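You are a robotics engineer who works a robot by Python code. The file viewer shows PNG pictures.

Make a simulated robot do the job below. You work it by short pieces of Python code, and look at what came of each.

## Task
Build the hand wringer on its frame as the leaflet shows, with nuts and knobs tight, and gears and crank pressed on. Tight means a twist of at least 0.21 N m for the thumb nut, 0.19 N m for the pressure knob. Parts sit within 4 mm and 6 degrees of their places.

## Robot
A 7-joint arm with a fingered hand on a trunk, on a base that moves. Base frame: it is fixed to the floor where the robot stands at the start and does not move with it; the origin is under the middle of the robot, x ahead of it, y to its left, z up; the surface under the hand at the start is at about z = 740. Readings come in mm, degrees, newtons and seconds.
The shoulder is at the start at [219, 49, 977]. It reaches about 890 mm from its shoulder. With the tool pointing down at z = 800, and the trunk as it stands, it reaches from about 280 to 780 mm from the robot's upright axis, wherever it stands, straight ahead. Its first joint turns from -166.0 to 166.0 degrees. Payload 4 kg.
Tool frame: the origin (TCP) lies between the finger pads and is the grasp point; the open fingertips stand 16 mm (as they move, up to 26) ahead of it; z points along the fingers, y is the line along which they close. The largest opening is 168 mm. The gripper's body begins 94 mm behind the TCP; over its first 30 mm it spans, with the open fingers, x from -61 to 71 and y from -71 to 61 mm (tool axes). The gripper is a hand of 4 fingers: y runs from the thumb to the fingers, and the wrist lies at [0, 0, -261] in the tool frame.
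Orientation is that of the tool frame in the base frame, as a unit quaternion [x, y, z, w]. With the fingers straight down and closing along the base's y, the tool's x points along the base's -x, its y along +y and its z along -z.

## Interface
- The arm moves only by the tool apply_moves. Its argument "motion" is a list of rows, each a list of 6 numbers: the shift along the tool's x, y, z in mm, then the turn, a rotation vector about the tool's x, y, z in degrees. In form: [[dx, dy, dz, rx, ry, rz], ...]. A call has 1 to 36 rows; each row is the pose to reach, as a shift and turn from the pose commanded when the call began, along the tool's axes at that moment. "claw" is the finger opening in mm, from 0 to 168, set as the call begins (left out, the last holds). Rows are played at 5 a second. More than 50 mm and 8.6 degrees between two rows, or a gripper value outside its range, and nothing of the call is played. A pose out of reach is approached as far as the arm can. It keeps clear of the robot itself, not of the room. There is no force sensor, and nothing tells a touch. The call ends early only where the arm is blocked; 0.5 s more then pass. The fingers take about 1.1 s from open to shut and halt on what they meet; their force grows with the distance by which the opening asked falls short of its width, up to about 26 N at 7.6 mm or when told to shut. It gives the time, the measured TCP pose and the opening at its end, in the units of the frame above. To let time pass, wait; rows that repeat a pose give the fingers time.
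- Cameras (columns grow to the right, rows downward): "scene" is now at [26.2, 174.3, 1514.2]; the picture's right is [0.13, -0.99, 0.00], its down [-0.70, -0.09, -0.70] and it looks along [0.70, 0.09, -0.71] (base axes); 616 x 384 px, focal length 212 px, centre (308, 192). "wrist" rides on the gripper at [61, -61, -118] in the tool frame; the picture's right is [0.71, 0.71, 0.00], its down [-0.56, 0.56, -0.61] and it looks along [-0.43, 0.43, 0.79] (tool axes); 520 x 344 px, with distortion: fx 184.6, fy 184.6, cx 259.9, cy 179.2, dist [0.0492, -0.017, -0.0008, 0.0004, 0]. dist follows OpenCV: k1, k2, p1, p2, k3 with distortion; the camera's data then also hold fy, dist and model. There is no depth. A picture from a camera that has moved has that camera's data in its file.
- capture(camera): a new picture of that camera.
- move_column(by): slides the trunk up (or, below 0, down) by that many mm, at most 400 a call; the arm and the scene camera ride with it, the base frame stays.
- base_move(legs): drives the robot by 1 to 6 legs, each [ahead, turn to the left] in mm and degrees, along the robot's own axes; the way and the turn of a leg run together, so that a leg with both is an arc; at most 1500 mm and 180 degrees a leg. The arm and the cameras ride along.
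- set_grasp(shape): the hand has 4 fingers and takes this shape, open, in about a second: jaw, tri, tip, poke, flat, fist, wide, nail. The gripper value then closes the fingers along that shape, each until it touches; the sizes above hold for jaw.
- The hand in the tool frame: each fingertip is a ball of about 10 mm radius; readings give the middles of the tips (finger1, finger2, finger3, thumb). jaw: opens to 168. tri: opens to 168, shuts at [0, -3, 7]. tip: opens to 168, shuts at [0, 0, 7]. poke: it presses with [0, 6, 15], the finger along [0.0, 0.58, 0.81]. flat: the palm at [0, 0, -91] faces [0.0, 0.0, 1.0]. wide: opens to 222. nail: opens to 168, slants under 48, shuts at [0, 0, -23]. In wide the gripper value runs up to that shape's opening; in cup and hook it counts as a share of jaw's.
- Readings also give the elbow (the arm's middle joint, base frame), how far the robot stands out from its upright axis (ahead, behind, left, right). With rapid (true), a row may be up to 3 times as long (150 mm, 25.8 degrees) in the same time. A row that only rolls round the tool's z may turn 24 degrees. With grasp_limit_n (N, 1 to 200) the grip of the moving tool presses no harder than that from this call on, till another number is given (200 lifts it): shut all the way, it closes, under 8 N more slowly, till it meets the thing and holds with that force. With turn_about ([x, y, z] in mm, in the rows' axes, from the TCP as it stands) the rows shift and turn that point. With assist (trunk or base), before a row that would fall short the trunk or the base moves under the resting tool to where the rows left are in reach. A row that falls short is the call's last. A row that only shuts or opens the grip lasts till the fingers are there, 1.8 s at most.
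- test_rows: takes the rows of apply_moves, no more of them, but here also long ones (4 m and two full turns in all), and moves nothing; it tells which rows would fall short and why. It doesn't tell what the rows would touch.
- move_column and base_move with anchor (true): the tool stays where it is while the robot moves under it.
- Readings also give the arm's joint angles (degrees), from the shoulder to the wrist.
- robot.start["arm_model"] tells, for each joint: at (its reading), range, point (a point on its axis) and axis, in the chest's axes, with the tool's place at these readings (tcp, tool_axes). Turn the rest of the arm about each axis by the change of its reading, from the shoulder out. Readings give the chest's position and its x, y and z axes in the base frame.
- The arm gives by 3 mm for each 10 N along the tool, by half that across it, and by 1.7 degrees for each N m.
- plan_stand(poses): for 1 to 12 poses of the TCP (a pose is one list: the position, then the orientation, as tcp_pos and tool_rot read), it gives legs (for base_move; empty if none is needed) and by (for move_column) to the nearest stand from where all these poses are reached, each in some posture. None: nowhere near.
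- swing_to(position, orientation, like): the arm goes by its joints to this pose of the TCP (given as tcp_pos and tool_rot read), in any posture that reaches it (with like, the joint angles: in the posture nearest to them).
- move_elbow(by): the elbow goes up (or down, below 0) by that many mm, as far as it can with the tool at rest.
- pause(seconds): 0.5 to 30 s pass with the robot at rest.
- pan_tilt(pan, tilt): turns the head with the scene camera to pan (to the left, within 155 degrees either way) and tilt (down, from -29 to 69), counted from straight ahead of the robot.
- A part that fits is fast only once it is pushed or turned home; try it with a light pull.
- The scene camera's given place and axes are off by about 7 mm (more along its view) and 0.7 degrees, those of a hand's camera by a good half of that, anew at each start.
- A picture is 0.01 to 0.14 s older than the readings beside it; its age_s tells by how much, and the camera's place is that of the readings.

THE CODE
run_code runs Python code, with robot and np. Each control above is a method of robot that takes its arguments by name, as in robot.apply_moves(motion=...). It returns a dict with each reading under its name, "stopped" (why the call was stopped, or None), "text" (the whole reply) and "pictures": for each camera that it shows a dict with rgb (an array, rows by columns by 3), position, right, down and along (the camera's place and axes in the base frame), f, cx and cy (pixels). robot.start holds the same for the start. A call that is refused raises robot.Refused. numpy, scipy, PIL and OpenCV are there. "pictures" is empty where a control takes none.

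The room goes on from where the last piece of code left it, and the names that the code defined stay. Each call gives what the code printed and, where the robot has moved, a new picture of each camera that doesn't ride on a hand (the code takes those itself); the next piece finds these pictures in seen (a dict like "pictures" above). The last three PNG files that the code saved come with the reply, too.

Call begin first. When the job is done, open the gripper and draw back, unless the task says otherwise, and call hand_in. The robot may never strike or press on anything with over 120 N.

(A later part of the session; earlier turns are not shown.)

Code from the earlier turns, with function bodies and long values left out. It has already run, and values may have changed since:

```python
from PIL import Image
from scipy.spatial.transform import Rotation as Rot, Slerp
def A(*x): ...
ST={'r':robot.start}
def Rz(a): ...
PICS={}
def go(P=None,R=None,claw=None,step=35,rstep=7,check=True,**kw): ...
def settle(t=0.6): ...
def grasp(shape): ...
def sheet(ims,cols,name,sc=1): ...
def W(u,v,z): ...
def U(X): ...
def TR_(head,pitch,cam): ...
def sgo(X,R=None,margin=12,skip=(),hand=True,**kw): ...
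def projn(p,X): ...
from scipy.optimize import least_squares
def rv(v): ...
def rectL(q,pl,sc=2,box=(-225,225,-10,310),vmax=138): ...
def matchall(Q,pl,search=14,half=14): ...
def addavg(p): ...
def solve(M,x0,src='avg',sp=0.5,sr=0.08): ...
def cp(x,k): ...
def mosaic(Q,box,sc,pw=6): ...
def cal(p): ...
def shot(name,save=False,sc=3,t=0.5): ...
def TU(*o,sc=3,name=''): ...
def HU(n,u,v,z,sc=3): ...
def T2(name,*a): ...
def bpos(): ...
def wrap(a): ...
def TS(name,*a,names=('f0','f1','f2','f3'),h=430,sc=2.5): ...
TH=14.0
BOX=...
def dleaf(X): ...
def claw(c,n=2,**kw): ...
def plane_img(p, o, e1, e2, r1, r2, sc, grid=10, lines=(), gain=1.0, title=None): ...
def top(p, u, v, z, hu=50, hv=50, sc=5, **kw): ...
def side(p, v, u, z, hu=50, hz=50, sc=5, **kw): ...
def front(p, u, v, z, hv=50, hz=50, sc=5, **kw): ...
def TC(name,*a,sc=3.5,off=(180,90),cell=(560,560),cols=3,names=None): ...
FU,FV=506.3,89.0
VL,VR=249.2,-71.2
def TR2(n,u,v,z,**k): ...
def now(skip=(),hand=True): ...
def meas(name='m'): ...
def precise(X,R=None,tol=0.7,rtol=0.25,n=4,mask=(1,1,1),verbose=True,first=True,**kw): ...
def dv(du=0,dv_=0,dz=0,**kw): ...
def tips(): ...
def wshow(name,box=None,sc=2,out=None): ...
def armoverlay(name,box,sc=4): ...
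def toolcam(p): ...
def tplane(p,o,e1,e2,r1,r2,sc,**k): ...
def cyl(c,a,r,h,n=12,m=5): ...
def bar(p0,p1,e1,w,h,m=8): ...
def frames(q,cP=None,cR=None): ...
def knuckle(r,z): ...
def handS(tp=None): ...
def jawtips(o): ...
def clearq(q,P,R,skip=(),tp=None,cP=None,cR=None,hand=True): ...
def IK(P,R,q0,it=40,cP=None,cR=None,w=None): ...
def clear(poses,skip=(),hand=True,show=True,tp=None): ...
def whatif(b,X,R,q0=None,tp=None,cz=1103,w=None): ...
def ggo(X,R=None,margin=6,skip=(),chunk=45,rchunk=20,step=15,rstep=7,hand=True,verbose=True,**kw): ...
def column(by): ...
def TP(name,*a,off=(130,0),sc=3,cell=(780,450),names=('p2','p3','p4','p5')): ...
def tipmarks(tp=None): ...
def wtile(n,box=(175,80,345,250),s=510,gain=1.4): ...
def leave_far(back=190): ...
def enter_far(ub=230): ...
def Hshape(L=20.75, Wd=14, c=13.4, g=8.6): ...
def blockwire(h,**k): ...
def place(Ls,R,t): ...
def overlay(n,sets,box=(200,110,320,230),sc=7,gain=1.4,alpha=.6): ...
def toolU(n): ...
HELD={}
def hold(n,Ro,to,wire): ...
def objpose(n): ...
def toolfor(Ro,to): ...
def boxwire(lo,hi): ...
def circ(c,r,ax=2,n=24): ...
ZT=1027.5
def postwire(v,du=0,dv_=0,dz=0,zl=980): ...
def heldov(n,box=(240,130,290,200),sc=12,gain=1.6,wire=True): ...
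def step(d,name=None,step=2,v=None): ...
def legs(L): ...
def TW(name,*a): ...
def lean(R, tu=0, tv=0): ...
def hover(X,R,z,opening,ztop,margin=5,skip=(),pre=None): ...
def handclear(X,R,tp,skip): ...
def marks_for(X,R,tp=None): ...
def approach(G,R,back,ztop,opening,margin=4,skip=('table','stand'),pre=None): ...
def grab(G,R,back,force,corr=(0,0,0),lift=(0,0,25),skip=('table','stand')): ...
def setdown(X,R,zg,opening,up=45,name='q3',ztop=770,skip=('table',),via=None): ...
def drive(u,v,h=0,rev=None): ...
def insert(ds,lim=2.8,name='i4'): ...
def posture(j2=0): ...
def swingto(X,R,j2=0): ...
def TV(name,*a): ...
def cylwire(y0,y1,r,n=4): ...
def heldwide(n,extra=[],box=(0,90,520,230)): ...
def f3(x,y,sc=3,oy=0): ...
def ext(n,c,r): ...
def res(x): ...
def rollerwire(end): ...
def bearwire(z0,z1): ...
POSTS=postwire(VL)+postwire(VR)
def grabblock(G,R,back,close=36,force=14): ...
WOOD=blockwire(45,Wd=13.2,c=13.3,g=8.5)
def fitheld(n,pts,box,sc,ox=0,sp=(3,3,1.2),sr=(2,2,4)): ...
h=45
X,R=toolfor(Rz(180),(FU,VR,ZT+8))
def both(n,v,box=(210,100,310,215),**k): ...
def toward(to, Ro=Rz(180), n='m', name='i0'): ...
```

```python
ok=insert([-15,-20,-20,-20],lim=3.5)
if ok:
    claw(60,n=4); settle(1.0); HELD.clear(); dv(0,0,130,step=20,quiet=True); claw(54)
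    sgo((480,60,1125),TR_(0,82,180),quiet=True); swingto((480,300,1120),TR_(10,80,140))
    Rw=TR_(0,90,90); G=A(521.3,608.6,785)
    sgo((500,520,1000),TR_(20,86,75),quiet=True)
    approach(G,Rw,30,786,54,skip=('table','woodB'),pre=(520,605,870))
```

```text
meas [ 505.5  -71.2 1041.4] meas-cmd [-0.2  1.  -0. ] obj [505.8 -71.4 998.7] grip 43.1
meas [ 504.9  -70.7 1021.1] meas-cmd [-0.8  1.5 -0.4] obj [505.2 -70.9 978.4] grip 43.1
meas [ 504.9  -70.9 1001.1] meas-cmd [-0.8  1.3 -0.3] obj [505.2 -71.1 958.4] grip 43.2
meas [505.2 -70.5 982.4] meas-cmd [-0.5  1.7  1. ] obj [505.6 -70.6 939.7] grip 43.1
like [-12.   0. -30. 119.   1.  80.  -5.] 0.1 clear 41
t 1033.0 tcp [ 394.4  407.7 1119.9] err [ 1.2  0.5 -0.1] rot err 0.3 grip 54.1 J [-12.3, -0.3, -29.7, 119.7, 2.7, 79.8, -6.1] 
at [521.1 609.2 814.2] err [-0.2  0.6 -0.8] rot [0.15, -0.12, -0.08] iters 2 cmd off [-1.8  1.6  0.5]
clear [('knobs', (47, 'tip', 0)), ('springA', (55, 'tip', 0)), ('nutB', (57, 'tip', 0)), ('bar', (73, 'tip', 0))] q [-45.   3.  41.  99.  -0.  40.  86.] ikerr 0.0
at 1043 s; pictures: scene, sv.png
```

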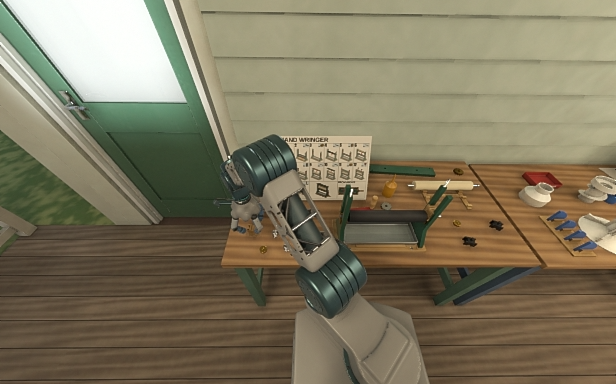

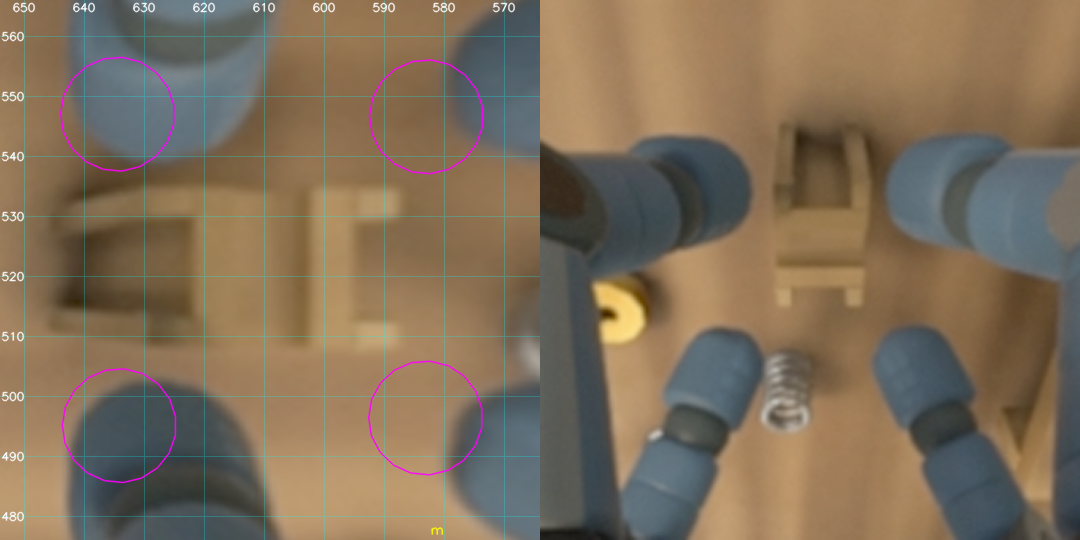

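```python
G=A(521.6,607.6,785); grabblock(G,Rw,29)
hold('q1',Rz(90),(521.6,607.8,742),WOOD); del BOX['woodB']
ggo((515,590,900),chunk=100,step=30,verbose=False); sgo((500,480,1050),TR_(20,85,80),quiet=True); sgo((490,380,1135),TR_(10,82,130),quiet=True)
X,R=toolfor(Rz(180),(FU,VL,1085)); sgo(X,R,quiet=True); now()
X,R=toolfor(Rz(180),(FU,VL,1070)); precise(X,R,step=12,n=3)
sheet([both('m',VL),overlay('m',[],box=(210,100,310,215))],2,'sv')
```

```text
at [522.1 607.1 783.6] err [ 0.5 -0.5 -1.4] rot [0.14, 0.01, 0.42] iters 2 cmd off [-1.5  0.1 -0. ]
40.3 [[24.3, -0.1, 4.6], [-0.2, 26.7, 4.8], [-28.8, 0.2, 5.3], [-0.1, -25.7, 4.6]]
40.1 [[25.1, -0.4, 5.2], [0.2, 26.2, 5.0], [-28.8, 0.2, 5.3], [-0.1, -25.7, 4.6]]
clear [('studL', (50, 'tip', 0)), ('upL', (84, 'tip', 0)), ('footL', (143, 'link1', 0)), ('roller1', (166, 'link1', 0))] q [  1.  -5. -14. 105. -13.  89. -29.] ikerr 0.0
at [ 506.3  249.5 1111.9] err [-0.7 -0.2  0.4] rot [0.21, 0.21, -0.43] iters 2 cmd off [-0.7  0.1 -0.3]
obj [ 505.4  249.2 1070.4] rot [0.25, 0.16, -0.43]
at 1063 s; pictures: scene, sv.png
```

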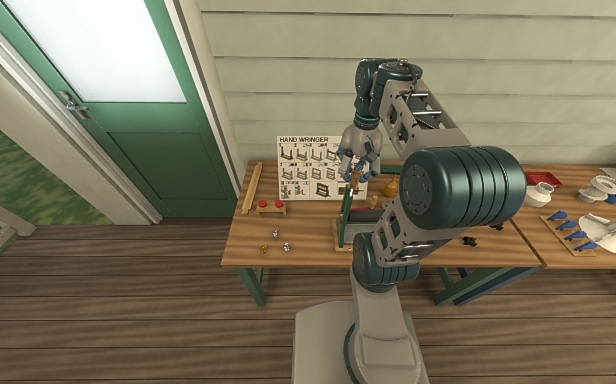

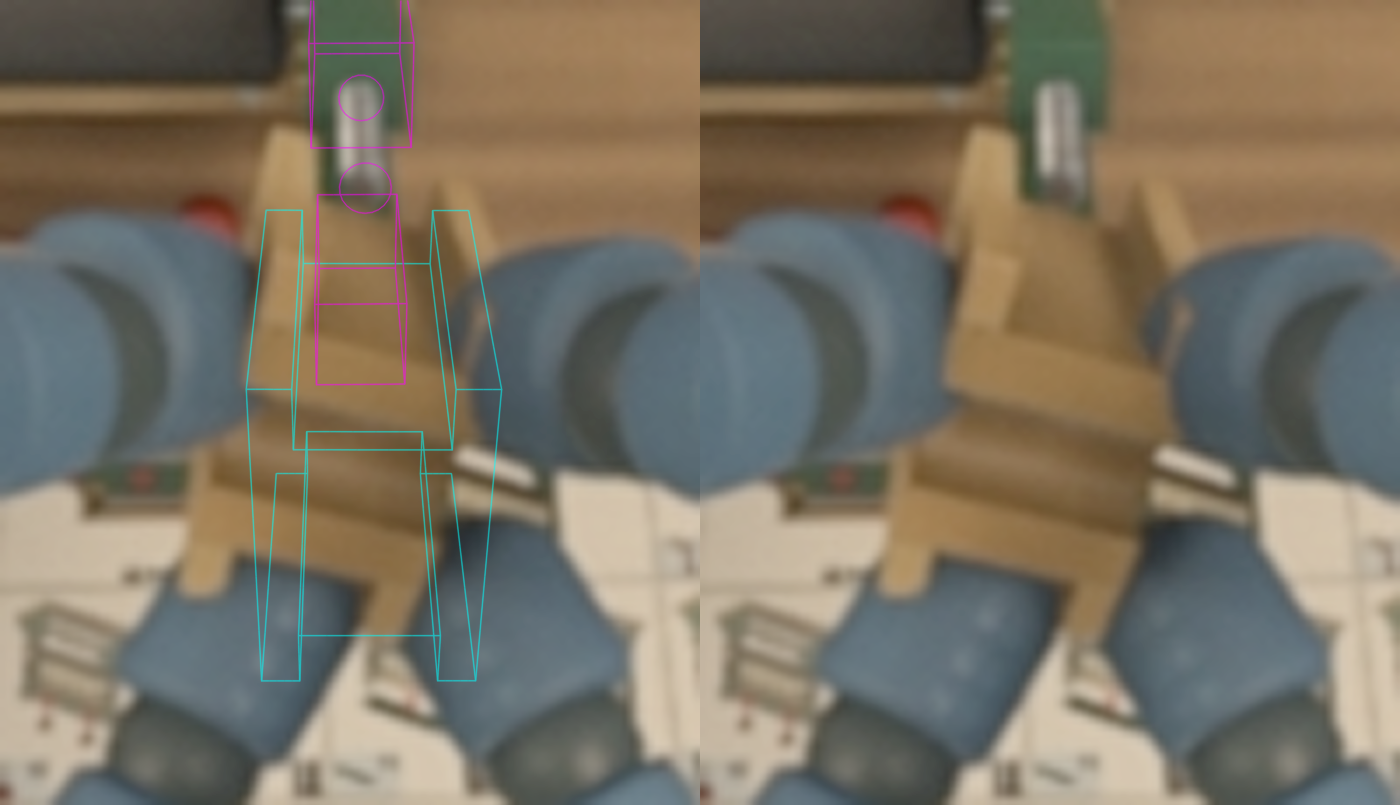

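```python
print(ST['r']['grip_width'],ST['r']['fingertips'])
fitheld('m',[((13.3,8.5,h),(1002,331)),((20.75,13.2,h),(977,253)),((20.75,8.5,h),(1020,264)),((-13.3,8.5,h),(937,553)),((-13.3,-8.5,h),(1075,588)),((-20.75,10.85,h),(903,596)),((-20.75,-10.85,h),(1085,640)),((20.75,10.85,0),(991,129)),((20.75,-10.85,0),(1156,184))],(210,100),7,700,sp=(10,10,3),sr=(10,10,20))
sgo((490,380,1125),TR_(10,84,150),quiet=True,step=20); sgo((500,400,950),TR_(0,90,160),quiet=True,step=20)
X,R=toolfor(Rz(150),(515,400,775)); ggo(X,R,chunk=80,step=15,skip=('table',)); shot('q0')
sheet([heldov('q0',box=(220,110,300,205),sc=8),heldov('q0',box=(220,110,300,205),sc=8,wire=False)],2,'sv')
```

```text
39.7 [[24.1, 0.0, 4.0], [0.1, 16.7, 2.6], [-14.4, -0.2, -0.1], [0.2, -28.2, 4.7]]
fit [7.83, 5.02, 1.79, 1.72, 5.79, -16.91] rms px 0.42
clear [('knobs', (57, 'fing', 0)), ('springB', (70, 'tip', 0)), ('studL', (75, 'fore', 0)), ('upL', (77, 'j6', 0))] q [-16.  -5.  29. 123.  -6.  31. -10.] ikerr 0.0
at 1071 s; pictures: scene, sv.png
```

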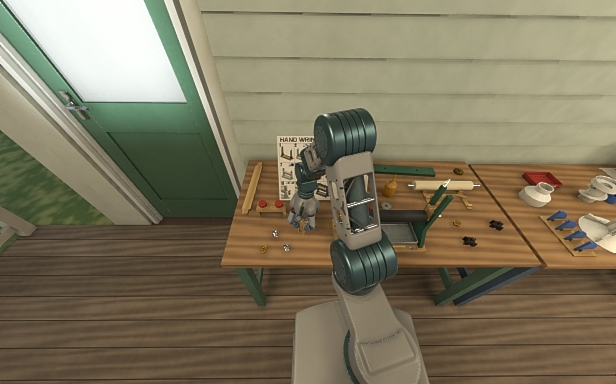

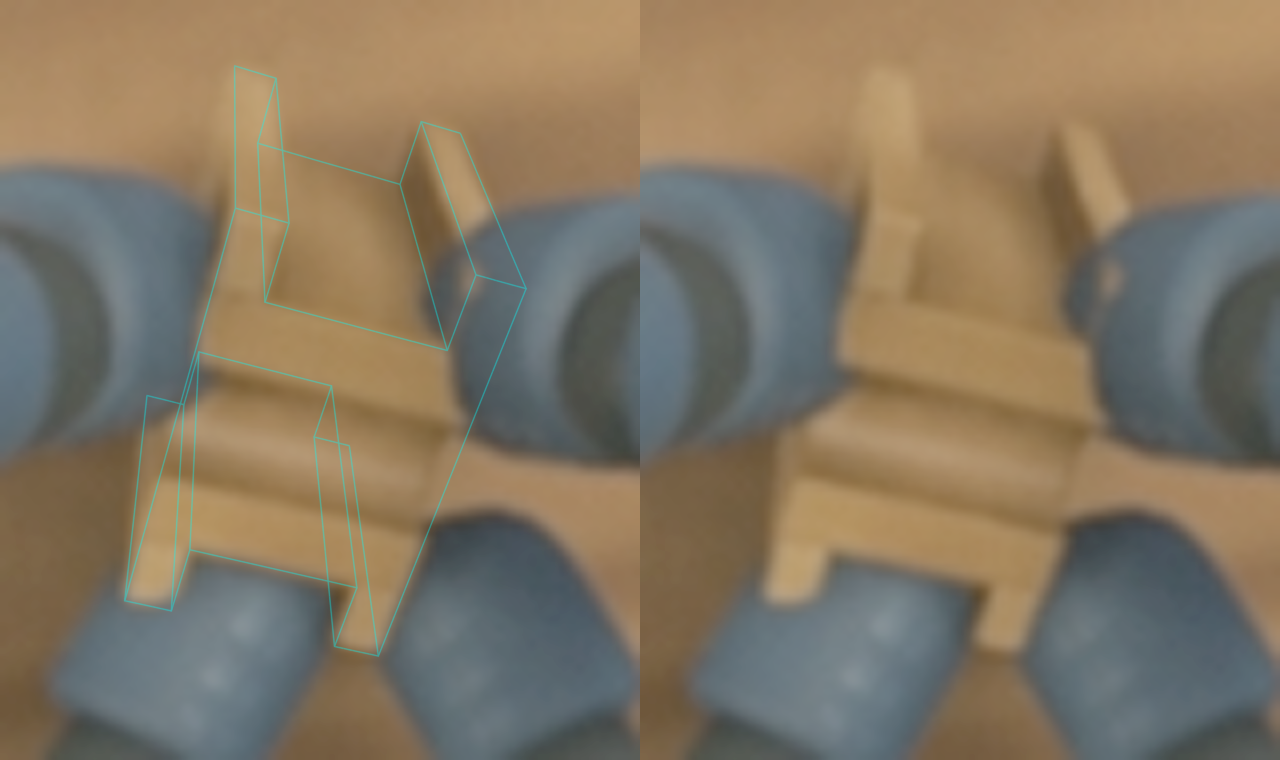

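```python
step((0,0,-26),'i0',6)
for k in range(5):
    P=step((0,0,-2.5),'i1',1.3)
    if U(P-ST['P'])[2]>2.2: break
claw(48,n=3); claw(66,n=3); HELD.clear(); dv(0,0,45,step=8,quiet=True); shot('q3')
sheet([top('q3',515,400,787,40,40,7,gain=1.2),wtile('q3',s=560)],2,'sv')
```

```text
meas [529.1 401.3 788.1] meas-cmd [1.3 0.4 0.2] obj [516.4 400.3 749.2] grip 40.6
meas [529.6 401.3 785. ] meas-cmd [ 1.8  0.4 -0.4] obj [516.8 400.3 746.1] grip 40.5
meas [528.1 402.1 783.6] meas-cmd [0.3 1.2 0.6] obj [515.3 401.2 744.6] grip 40.5
meas [527.8 401.3 781.2] meas-cmd [-0.   0.4  0.8] obj [514.9 400.4 742.3] grip 40.6
meas [527.9 400.7 780.9] meas-cmd [ 0.1 -0.3  2.9] obj [514.9 399.8 742. ] grip 40.8
at 1083 s; pictures: scene, sv.png
```

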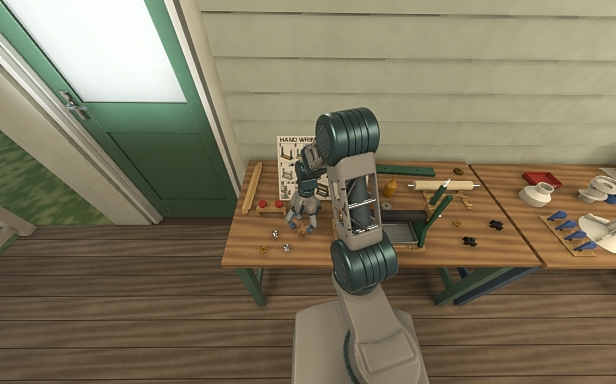

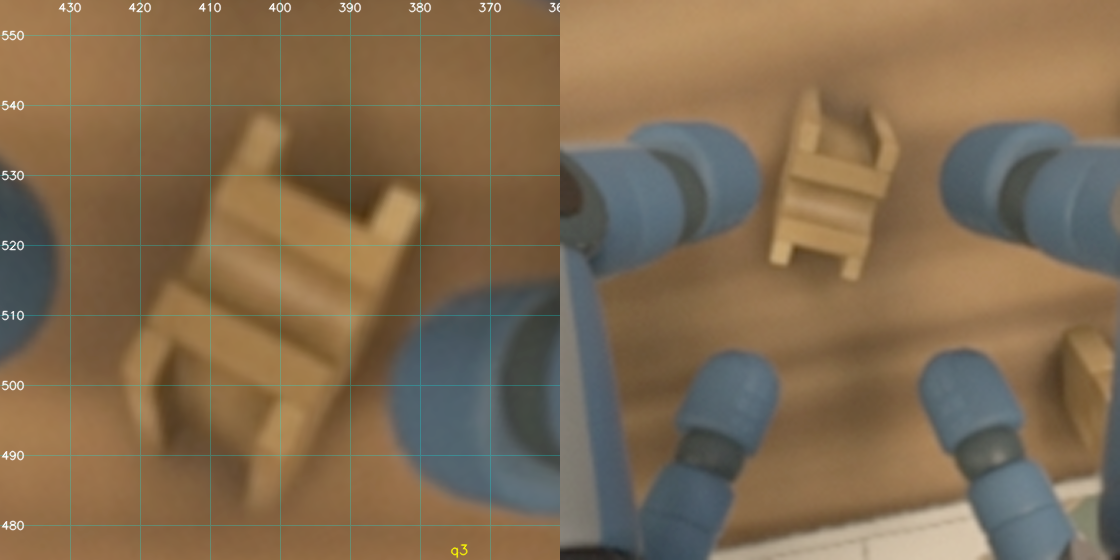

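```python
dv(0,0,25,quiet=True); grasp('tip'); claw(44)
Rp=TR_(0,90,152.3+45); G=A(514.4,400.7,781)
ggo((514.4,400.7,835),Rp); precise((514.4,400.7,812),Rp,n=3)
a=top('m',514,401,787,35,35,8,gain=1.2,lines=marks_for(G,Rp))
grabblock(G,Rp,31,close=0,force=14)
hold('q1',Rz(152.3),(514.4,400.7,742),WOOD)
sheet([a,heldov('q1',box=(225,125,295,195),sc=8),heldov('q2',box=(225,125,295,195),sc=8)],3,'sv')
```

```text
clear [('upL', (73, 'fing', 0)), ('springB', (73, 'tip', 0)), ('table', (79, 'tip', 0)), ('knobs', (80, 'tip', 0))] q [-14. -14.  21. 129.  -0.  30. -35.] ikerr 0.0
at [514.6 400.6 811.2] err [ 0.2 -0.1 -0.8] rot [0.11, 0.12, -0.12] iters 2 cmd off [-1.  -0.1 -0.9]
at [514.8 400.4 779.9] err [ 0.4 -0.3 -1.1] rot [0.13, 0.05, 0.35] iters 2 cmd off [-0.5 -0.2 -1.3]
24.5 [[99.8, 0.2, 3.8], [-0.7, 20.2, 6.1], [-98.9, 0.4, 3.5], [0.0, -20.7, 5.9]]
24.5 [[97.9, 0.1, 5.1], [-0.7, 20.2, 6.1], [-97.2, 0.0, 5.1], [0.0, -20.7, 5.9]]
at 1102 s; pictures: scene, sv.png
```

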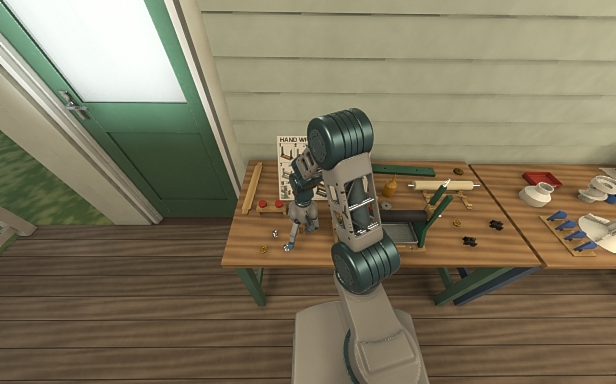

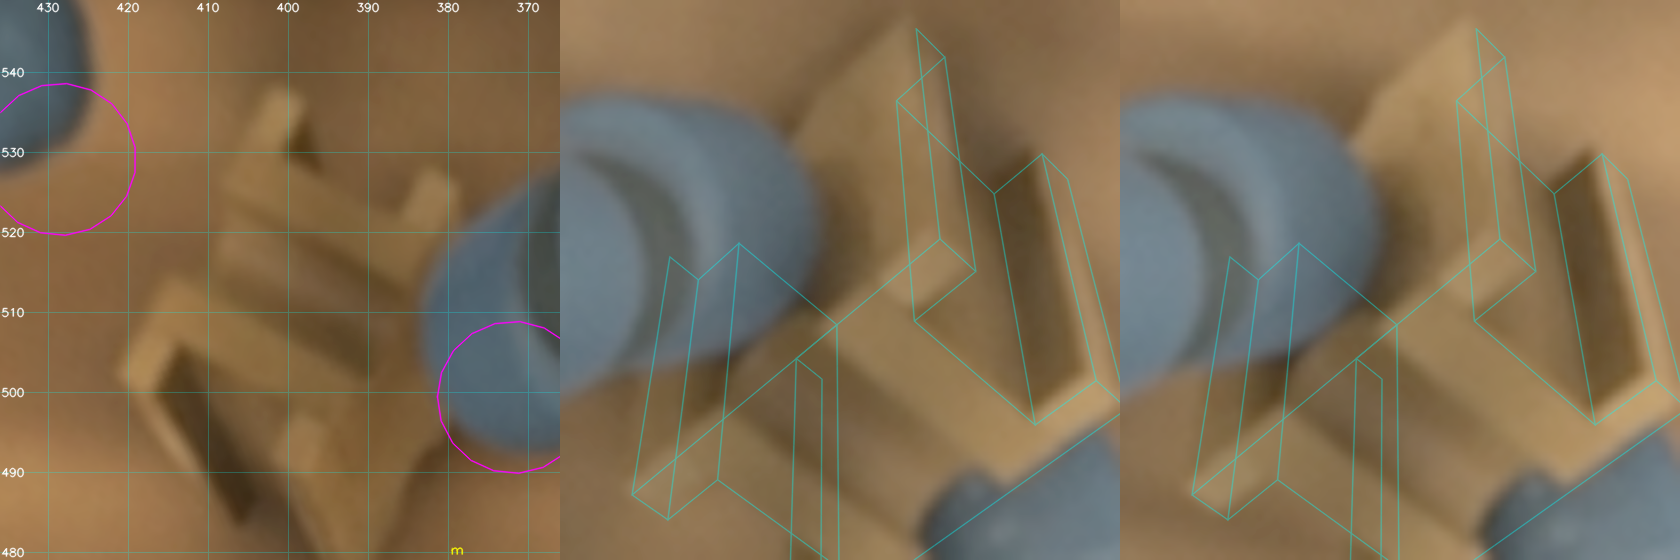

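```python
fitheld('q2',[((20.75,13.2,0),(1467,16)),((20.75,-8.5,0),(1593,147)),((13.3,-8.5,0),(1546,181)),((20.75,13.2,h),(1491,229)),((13.3,-8.5,h),(1590,418)),((20.75,-8.5,h),(1648,374)),((-20.75,13.2,h),(1190,488))],(225,125),8,1120,sp=(2,2,.5),sr=(.5,.5,1))
ggo((510,410,950),chunk=100,step=25,verbose=False); print(ST['r']['fingertips']); sgo((490,400,1130),TR_(10,84,195),quiet=True,step=25)
X,R=toolfor(Rz(180),(FU,VL,1085)); sgo(X,R,quiet=True,step=25); now(); print(ST['r']['fingertips'])
X,R=toolfor(Rz(180),(FU,VL,1070)); precise(X,R,step=12,n=3)
BX=(210,95,320,210)
sheet([both('m',VL,box=BX),overlay('m',[],box=BX)],2,'sv')
```

```text
fit [0.13, 1.3, -0.19, 0.44, -0.03, 0.27] rms px 0.29
[[97.9, 0.1, 5.1], [-0.7, 20.2, 6.1], [-97.2, 0.0, 5.1], [0.0, -20.7, 5.9]]
clear [('studL', (50, 'tip', 0)), ('upL', (82, 'tip', 0)), ('footL', (152, 'link1', 0)), ('roller1', (169, 'link1', 0))] q [ 10. -16. -12. 104. -21.  88. -64.] ikerr 0.1
[[97.9, 0.1, 5.1], [-0.3, 19.7, 6.0], [-97.2, 0.0, 5.1], [0.0, -20.7, 5.9]]
at [ 507.6  250.6 1107.7] err [ 0.7  0.4 -0.3] rot [0.32, -0.38, -0.19] iters 2 cmd off [-0.2  0.2 -2. ]
obj [ 507.3  249.8 1069.7] rot [0.22, -0.45, -0.19]
at 1112 s; pictures: scene, sv.png
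```

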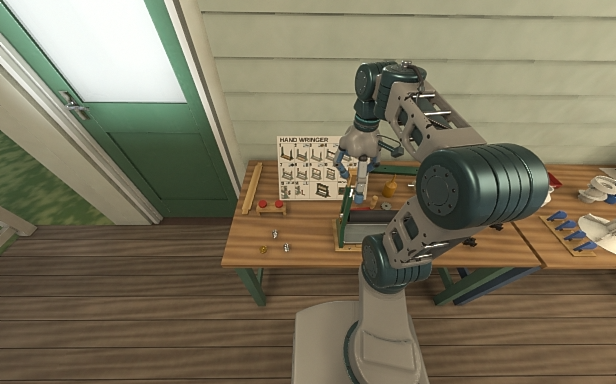

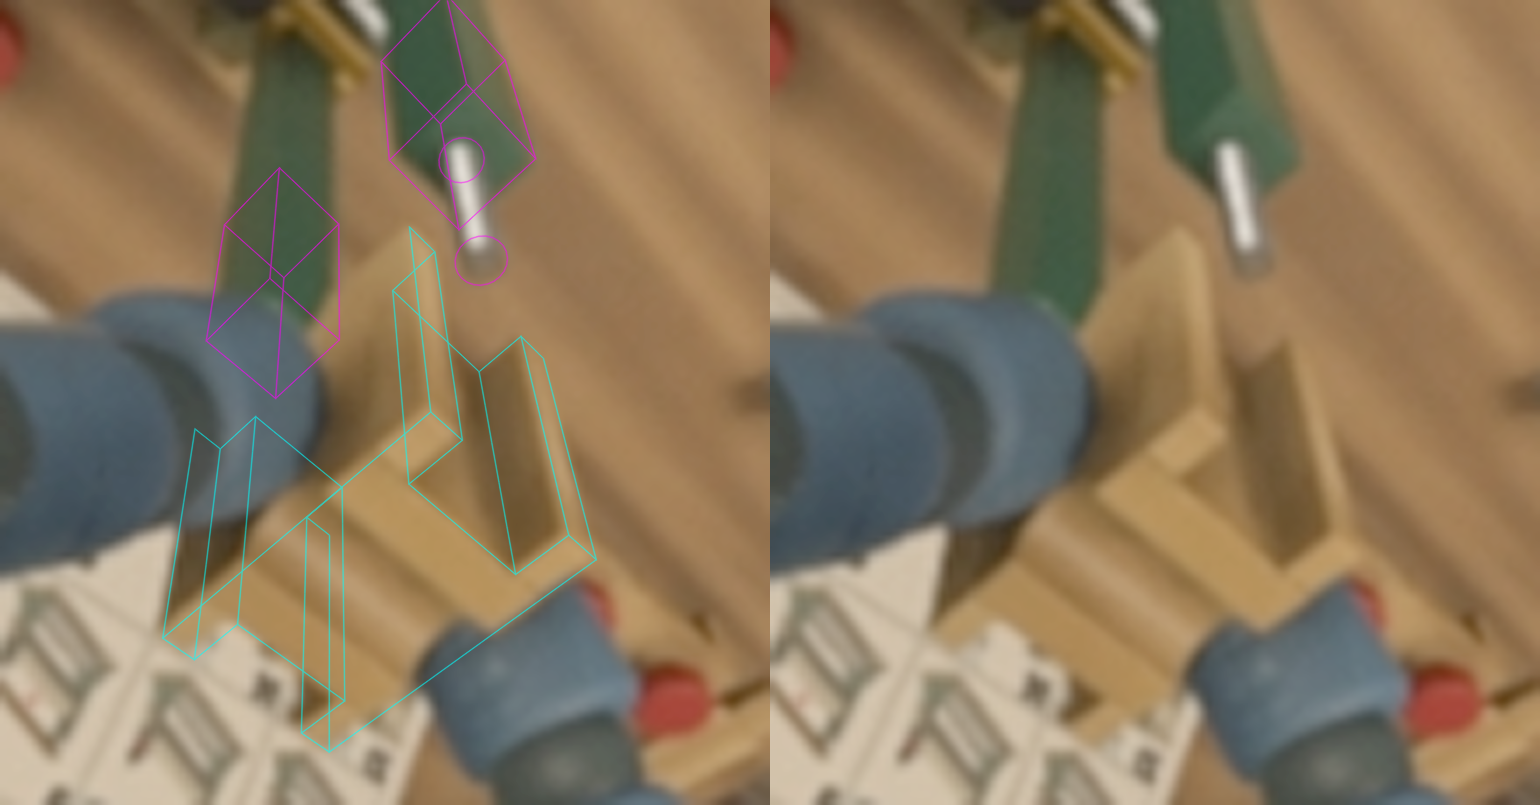

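```python
toward((FU,VL,1050),name='i0'); toward((FU,VL,ZT+3),n='i0',name='i1')
sheet([both('i1',VL,box=BX),overlay('i1',[],box=BX)],2,'sv')
```

```text
obj [ 505.8  248.8 1031. ] rot [0.09, 0.14, 0.41]
at 1117 s; pictures: scene, sv.png
```

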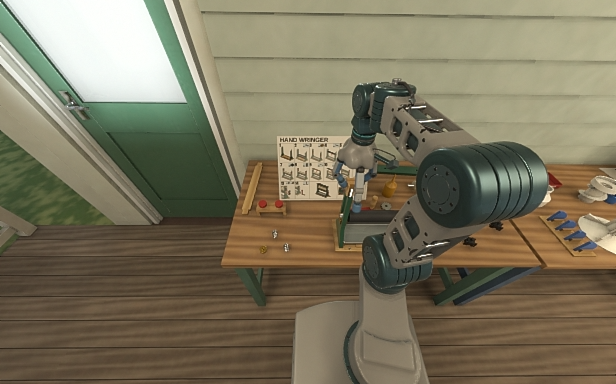

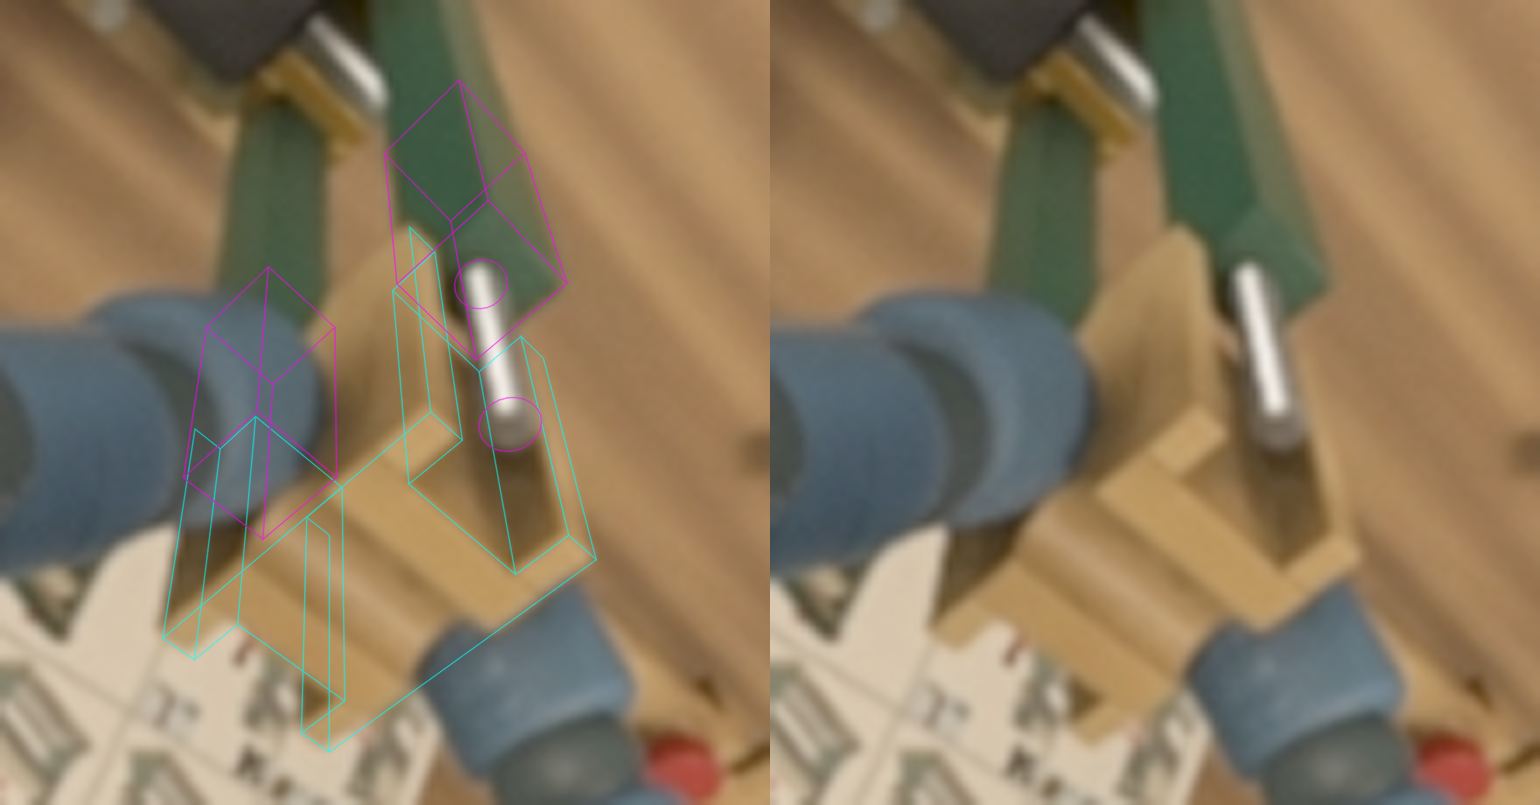

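```python
dv(0.4,0.3,0,quiet=True,check=False)
ok=insert([-5,-4,-4,-6],lim=3.2)
sheet([both('i4',VL,box=BX),overlay('i4',[],box=BX)],2,'sv')
```

```text
meas [ 506.4  249.3 1064.1] meas-cmd [-0.3  0.1 -0. ] obj [ 505.7  248.4 1026.1] grip 23.6
meas [ 507.1  249.8 1059.5] meas-cmd [ 0.4  0.6 -0.6] obj [ 506.4  248.9 1021.5] grip 23.6
meas [ 507.5  249.7 1056.2] meas-cmd [0.8 0.5 0. ] obj [ 506.7  248.9 1018.1] grip 23.6
meas [ 506.1  249.  1049. ] meas-cmd [-0.6 -0.2 -1.2] obj [ 505.4  248.2 1010.9] grip 23.6
obj [ 505.4  248.2 1010.9] rot [0.17, 0.15, 0.33]
at 1123 s; pictures: scene, sv.png
```

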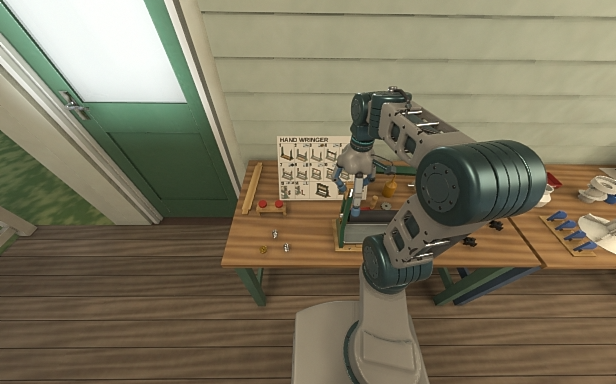

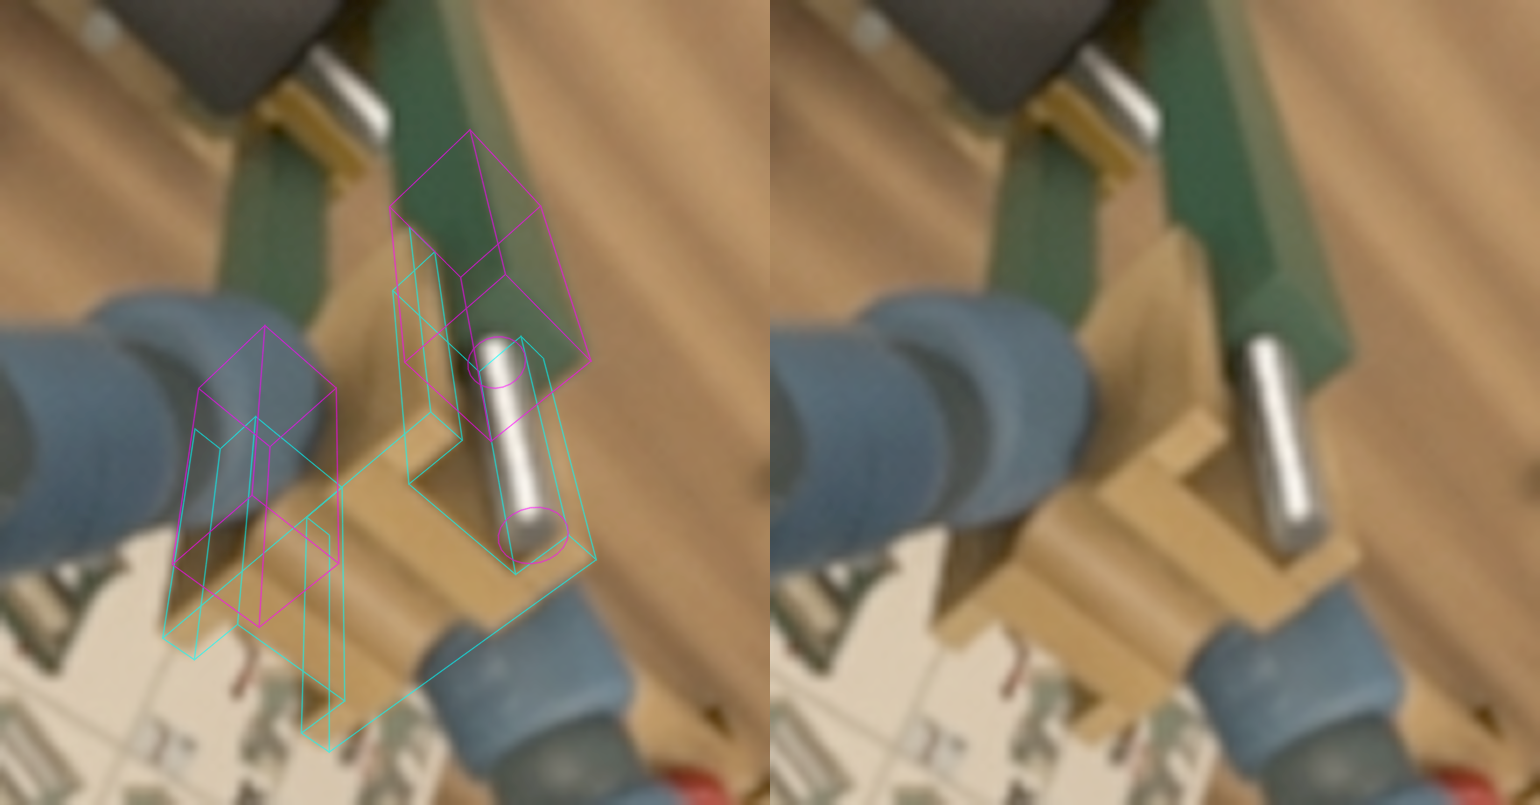

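```python
ok=insert([-15,-20,-15,-14],lim=3.5); now(('upL',))
if ok:
    claw(50,n=4); settle(1.0); HELD.clear(); dv(0,0,130,step=20,quiet=True); grasp('jaw'); claw(4)
    sgo((490,150,1115),TR_(0,84,180),quiet=True); sgo((480,130,1060),TR_(50,75,180),quiet=True)
    ggo((495,180,1030),TR_(65,58,180),chunk=60); shot('j1')
    sgo((490,100,1060),TR_(0,80,180),quiet=True); ggo((495,0,1030),TR_(-65,58,180),chunk=60); shot('j2')
    sheet([side('j1',VL-13,FU,905,55,55,6),side('j2',VR+13,FU,905,55,55,6)],2,'sv')
```

```text
meas [ 505.8  249.5 1034.2] meas-cmd [-0.9  0.3 -1. ] obj [505.1 248.6 996.1] grip 23.6
meas [ 506.   250.1 1014.8] meas-cmd [-0.7  0.8 -0.4] obj [505.4 249.2 976.7] grip 23.4
meas [506.2 250.  999.6] meas-cmd [-0.6  0.7 -0.5] obj [505.5 249.1 961.6] grip 23.5
meas [507.  249.7 986.5] meas-cmd [0.3 0.5 0.3] obj [506.3 248.8 948.5] grip 23.4
clear [('studL', (12, 'palm', 0)), ('roller1', (60, 'tip', 0)), ('footL', (140, 'tip', 0)), ('table', (179, 'link1', 0))] q [ 10. -22.  -8. 129.  -1.  60. -78.] ikerr 0.0
clear [('studL', (33, 'fing', 0)), ('upL', (38, 'tip', 0)), ('roller1', (101, 'tip', 0)), ('upR', (122, 'cam', 0))] q [ 43. -16.  -9. 132. -50.  47. -96.] ikerr 0.0
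clear [('upR', (40, 'tip', 0)), ('studR', (54, 'tip', 0)), ('roller1', (102, 'tip', 0)), ('studL', (114, 'cam', 0))] q [  6.   5. -22. 140.  32.  36. -17.] ikerr 0.0
at 1153 s; pictures: scene, sv.png
```

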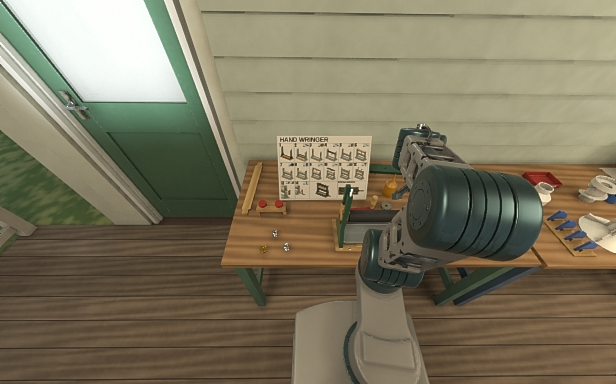

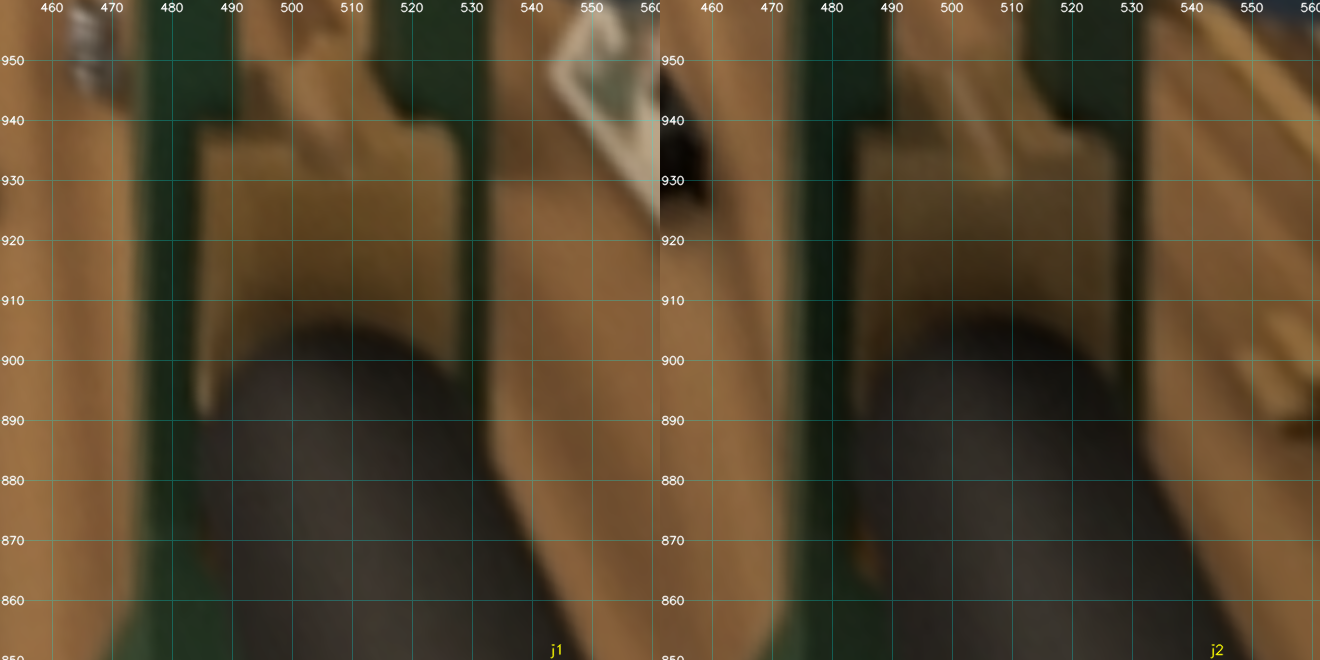

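```python
ggo((490,80,1070),TR_(0,80,180),chunk=60,verbose=False); sgo((470,150,1120),TR_(0,80,180),quiet=True); swingto((470,230,1120),TR_(0,80,180))
drive(30,-130,0,rev=False); legs([[80,0]])
swingto((570,-200,1120),TR_(-5,78,180))
Rr=TR_(0,90,180); G=A(775,-296.5,772)
sgo((680,-280,980),TR_(0,88,180),quiet=True)
claw(92); ggo((775,-296.5,830),Rr,chunk=100,step=30,verbose=False,skip=('rollers',)); precise((775,-296.5,806),Rr,n=3)
Image.fromarray(overlay('m',[(place(rollerwire(-189),Rz(0),A(775,-295.5,769.5)),(0,255,255))],box=(0,70,520,210),sc=3.4,gain=1.2)).save('sv.png')
```

```text
like [ -2.   0. -33. 122.   1.  82. -45.] 0.1 clear 42
t 1160.0 tcp [ 400.8  336.7 1121.1] err [ 0.4 -0.2  1.1] rot err 0.2 grip 7.9 J [-2.4, -0.2, -33.4, 121.8, 3.0, 81.5, -46.2] 
t 1172.4 tcp [ 489.   -17.7 1119.4] err [ 0.7 -1.9  0.7] rot err 0.0 grip 7.9 J [-2.4, -0.3, -33.4, 122.0, 2.9, 81.3, -46.0] 
stand [  26.  -146.    -0.5]
base [60.6, -135.4, 13.5] -> [142.3, -115.5, 14.0] None stands out [487.0, 257.0, 267.0, 267.0]
t 1174.1 tcp [ 565.3    2.9 1119.3] err [ 0.1 -0.2 -0.5] rot err 0.0 grip 7.9 J [-2.5, -0.2, -33.7, 122.0, 3.0, 81.6, -46.1] 
stand [ 110.1 -146.5    0. ]
like [  9.  -0. -30. 120.  -4.  78. -45.] 0.0 clear 62
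t 1175.0 tcp [ 602.   -56.  1119.1] err [ 0.5  0.2 -0.9] rot err 0.3 grip 7.9 J [9.6, -0.8, -29.8, 119.9, -4.3, 78.2, -44.8] 
at [ 774.  -296.3  806.7] err [-1.   0.2  0.7] rot [-0.47, 0.23, -0.05] iters 2 cmd off [-2.   0.4 -1.9]
at 1184 s; pictures: scene, sv.png
```

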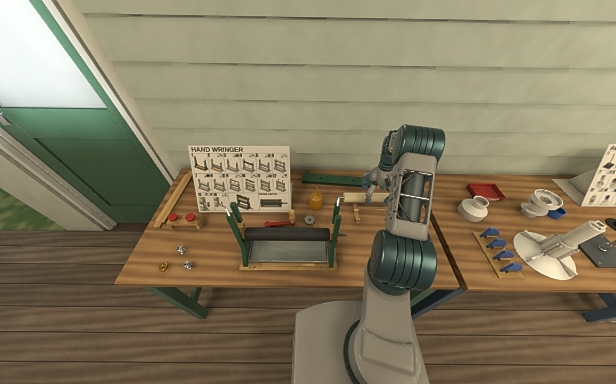

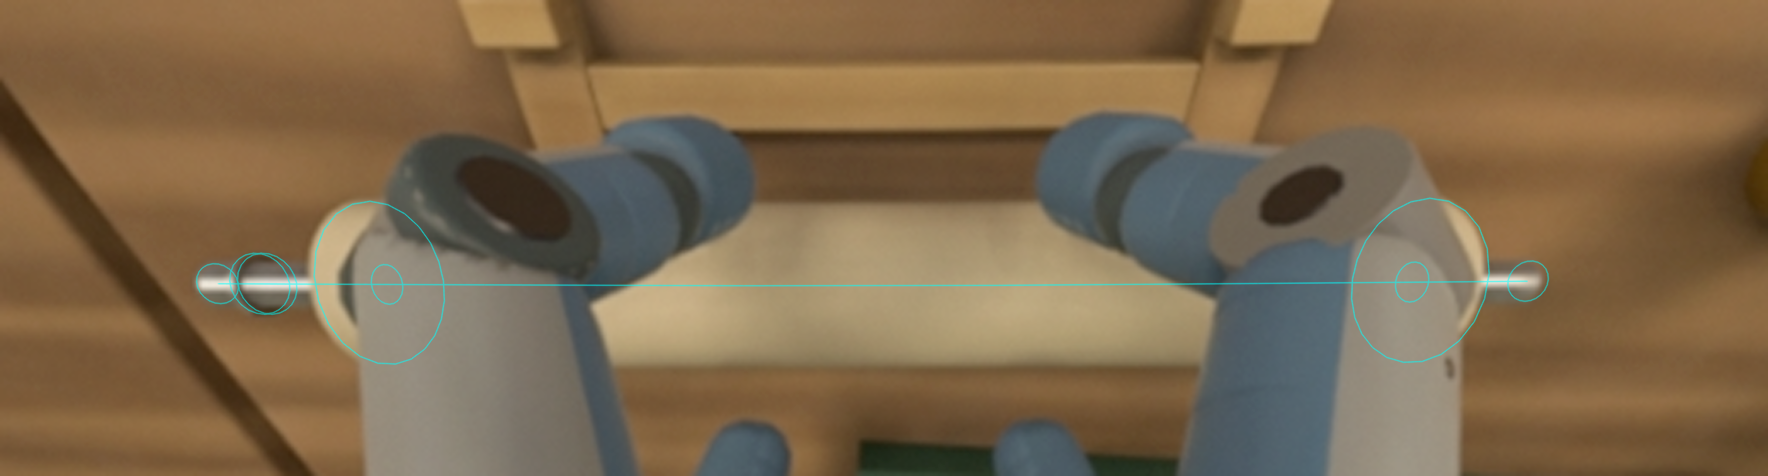

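```python
dv(0.8,0,-34,step=9,quiet=True); print(U(meas('q0')[0]))
r=claw(0,n=4,grasp_limit_n=200); print(r['grip_width'],r['fingertips']); print(U(meas('q1')[0]))
dv(0,0,40,step=6,quiet=True); print(U(meas('q2')[0]),ST['r']['grip_width'])
hold('q1',Rz(0),(775,-296.3,769.5),rollerwire(-189)); del BOX['rollers']; BOX['rack']=((645,-390,740),(815,-205,758))
sheet([heldwide('q1'),heldwide('q2')],1,'sv')
```

```text
[ 775.  -294.4  769.9]
63.7 [[39.5, 0.2, 6.8], [-0.2, 38.8, 5.8], [-38.8, -0.4, 5.7], [0.5, -39.3, 5.2]]
[ 776.6 -293.8  768.9]
[ 775.4 -295.7  812.1] 63.7
q1 obj [ 775.  -296.3  769.5] [0.0, 0.0, 0.0]
q2 obj [ 773.8 -298.2  812.7] [-0.01, -0.03, -0.01]
at 1191 s; pictures: scene, sv.png
```

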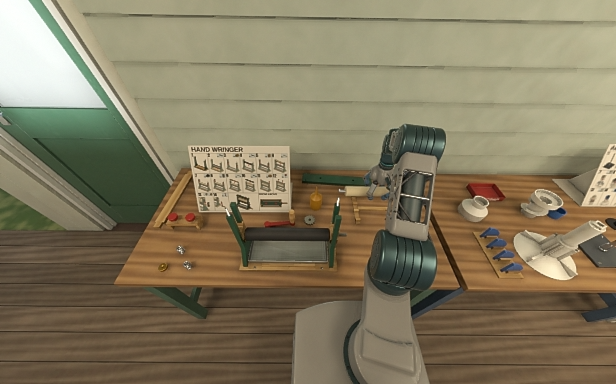

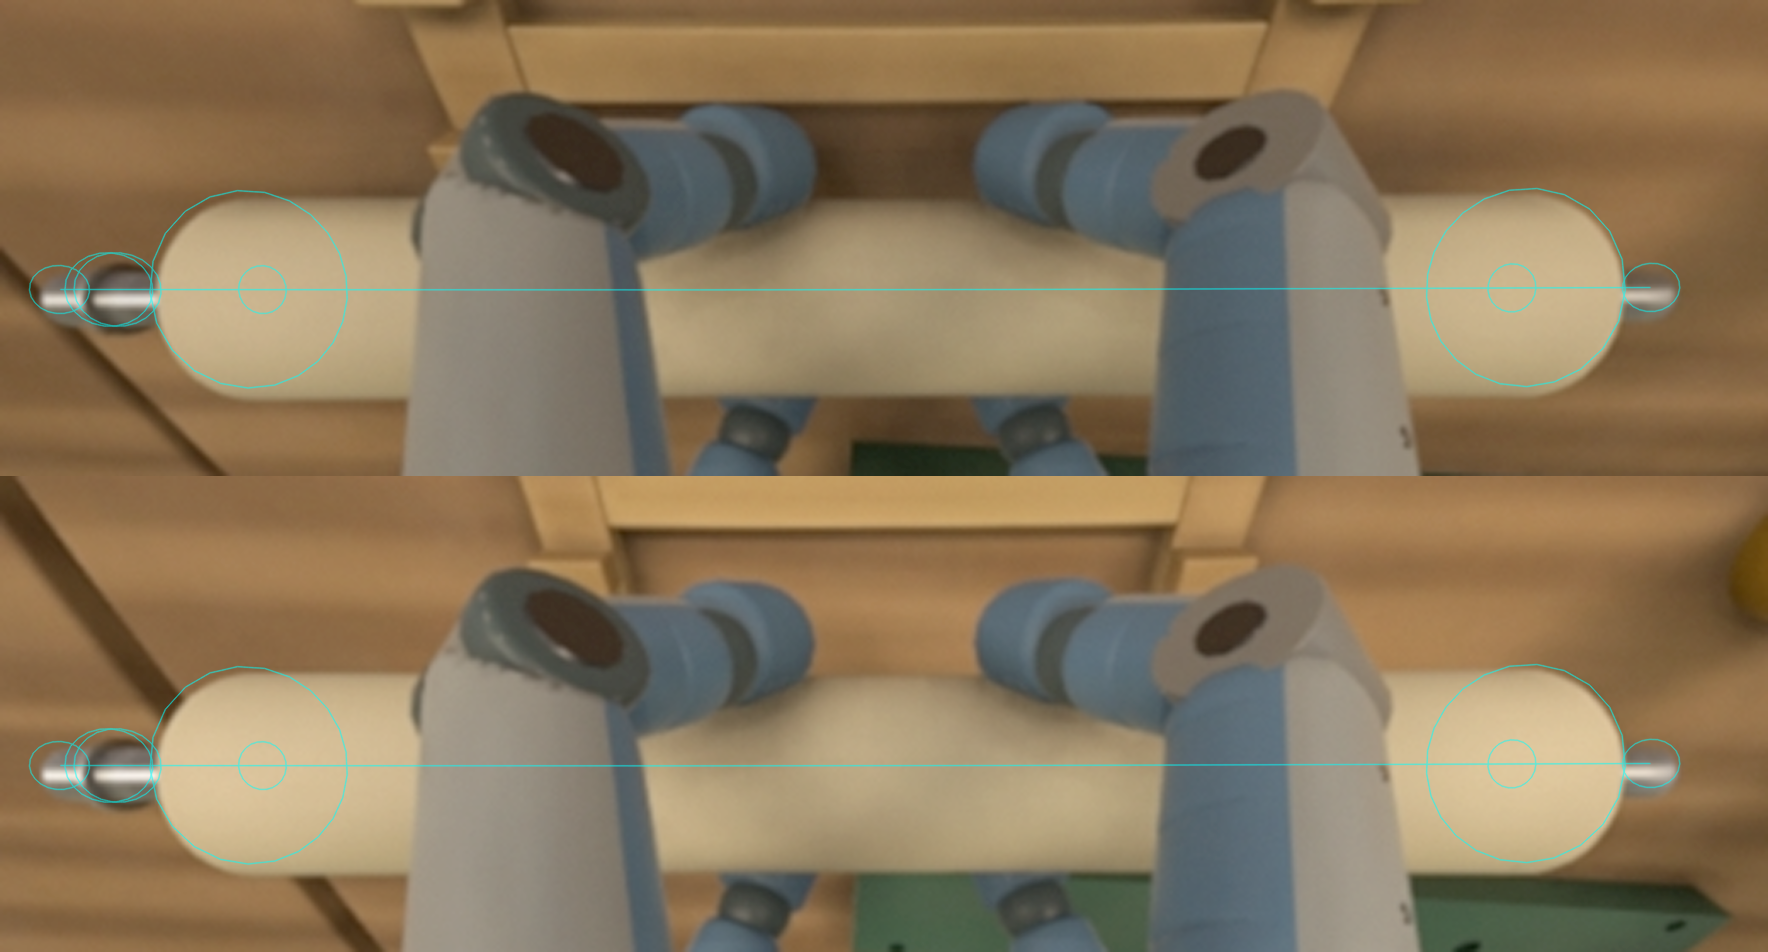

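```python
hold('q1',Rz(0),(777.1,-296,769.5),rollerwire(-189))
ggo((720,-297,950),chunk=100,step=20,verbose=False); sgo((570,-300,1110),TR_(0,83,180),step=25); sgo((FU,88,1110),step=25); now()
X,R=toolfor(Rz(0),(FU,88,1042)); precise(X,R,step=12,n=3); a=heldwide('m',[(POSTS,(255,0,255))],box=(0,90,520,230))
sheet([a],1,'sv')
```

```text
t 1197.1 tcp [ 627.5 -153.6 1110.3] err [ 1.9 -0.4  0.3] rot err 0.3 grip 62.4 J [23.9, 2.6, -18.3, 112.4, -16.2, 79.4, -55.7] 
t 1201.7 tcp [ 471.4  208.5 1110.6] err [1.4 0.6 0.6] rot err 0.4 grip 62.2 J [-42.8, 1.0, -20.9, 114.6, 27.7, 80.2, -31.0] 
clear [('upR', (107, 'shoulder', 0)), ('footR', (115, 'link1', 0)), ('table', (120, 'chest', 0)), ('studL', (123, 'tip', 0))] q [-43.   1. -21. 115.  27.  80. -31.] ikerr 0.0
at [ 505.9   89.5 1041.2] err [ 0.1 -0.6 -0.2] rot [-0.01, 0.25, 0.01] iters 2 cmd off [-1.2 -1.1 -0.5]
m obj [ 506.4   87.4 1041.8] [0.05, 0.25, 0.01]
at 1207 s; pictures: scene, sv.png
```

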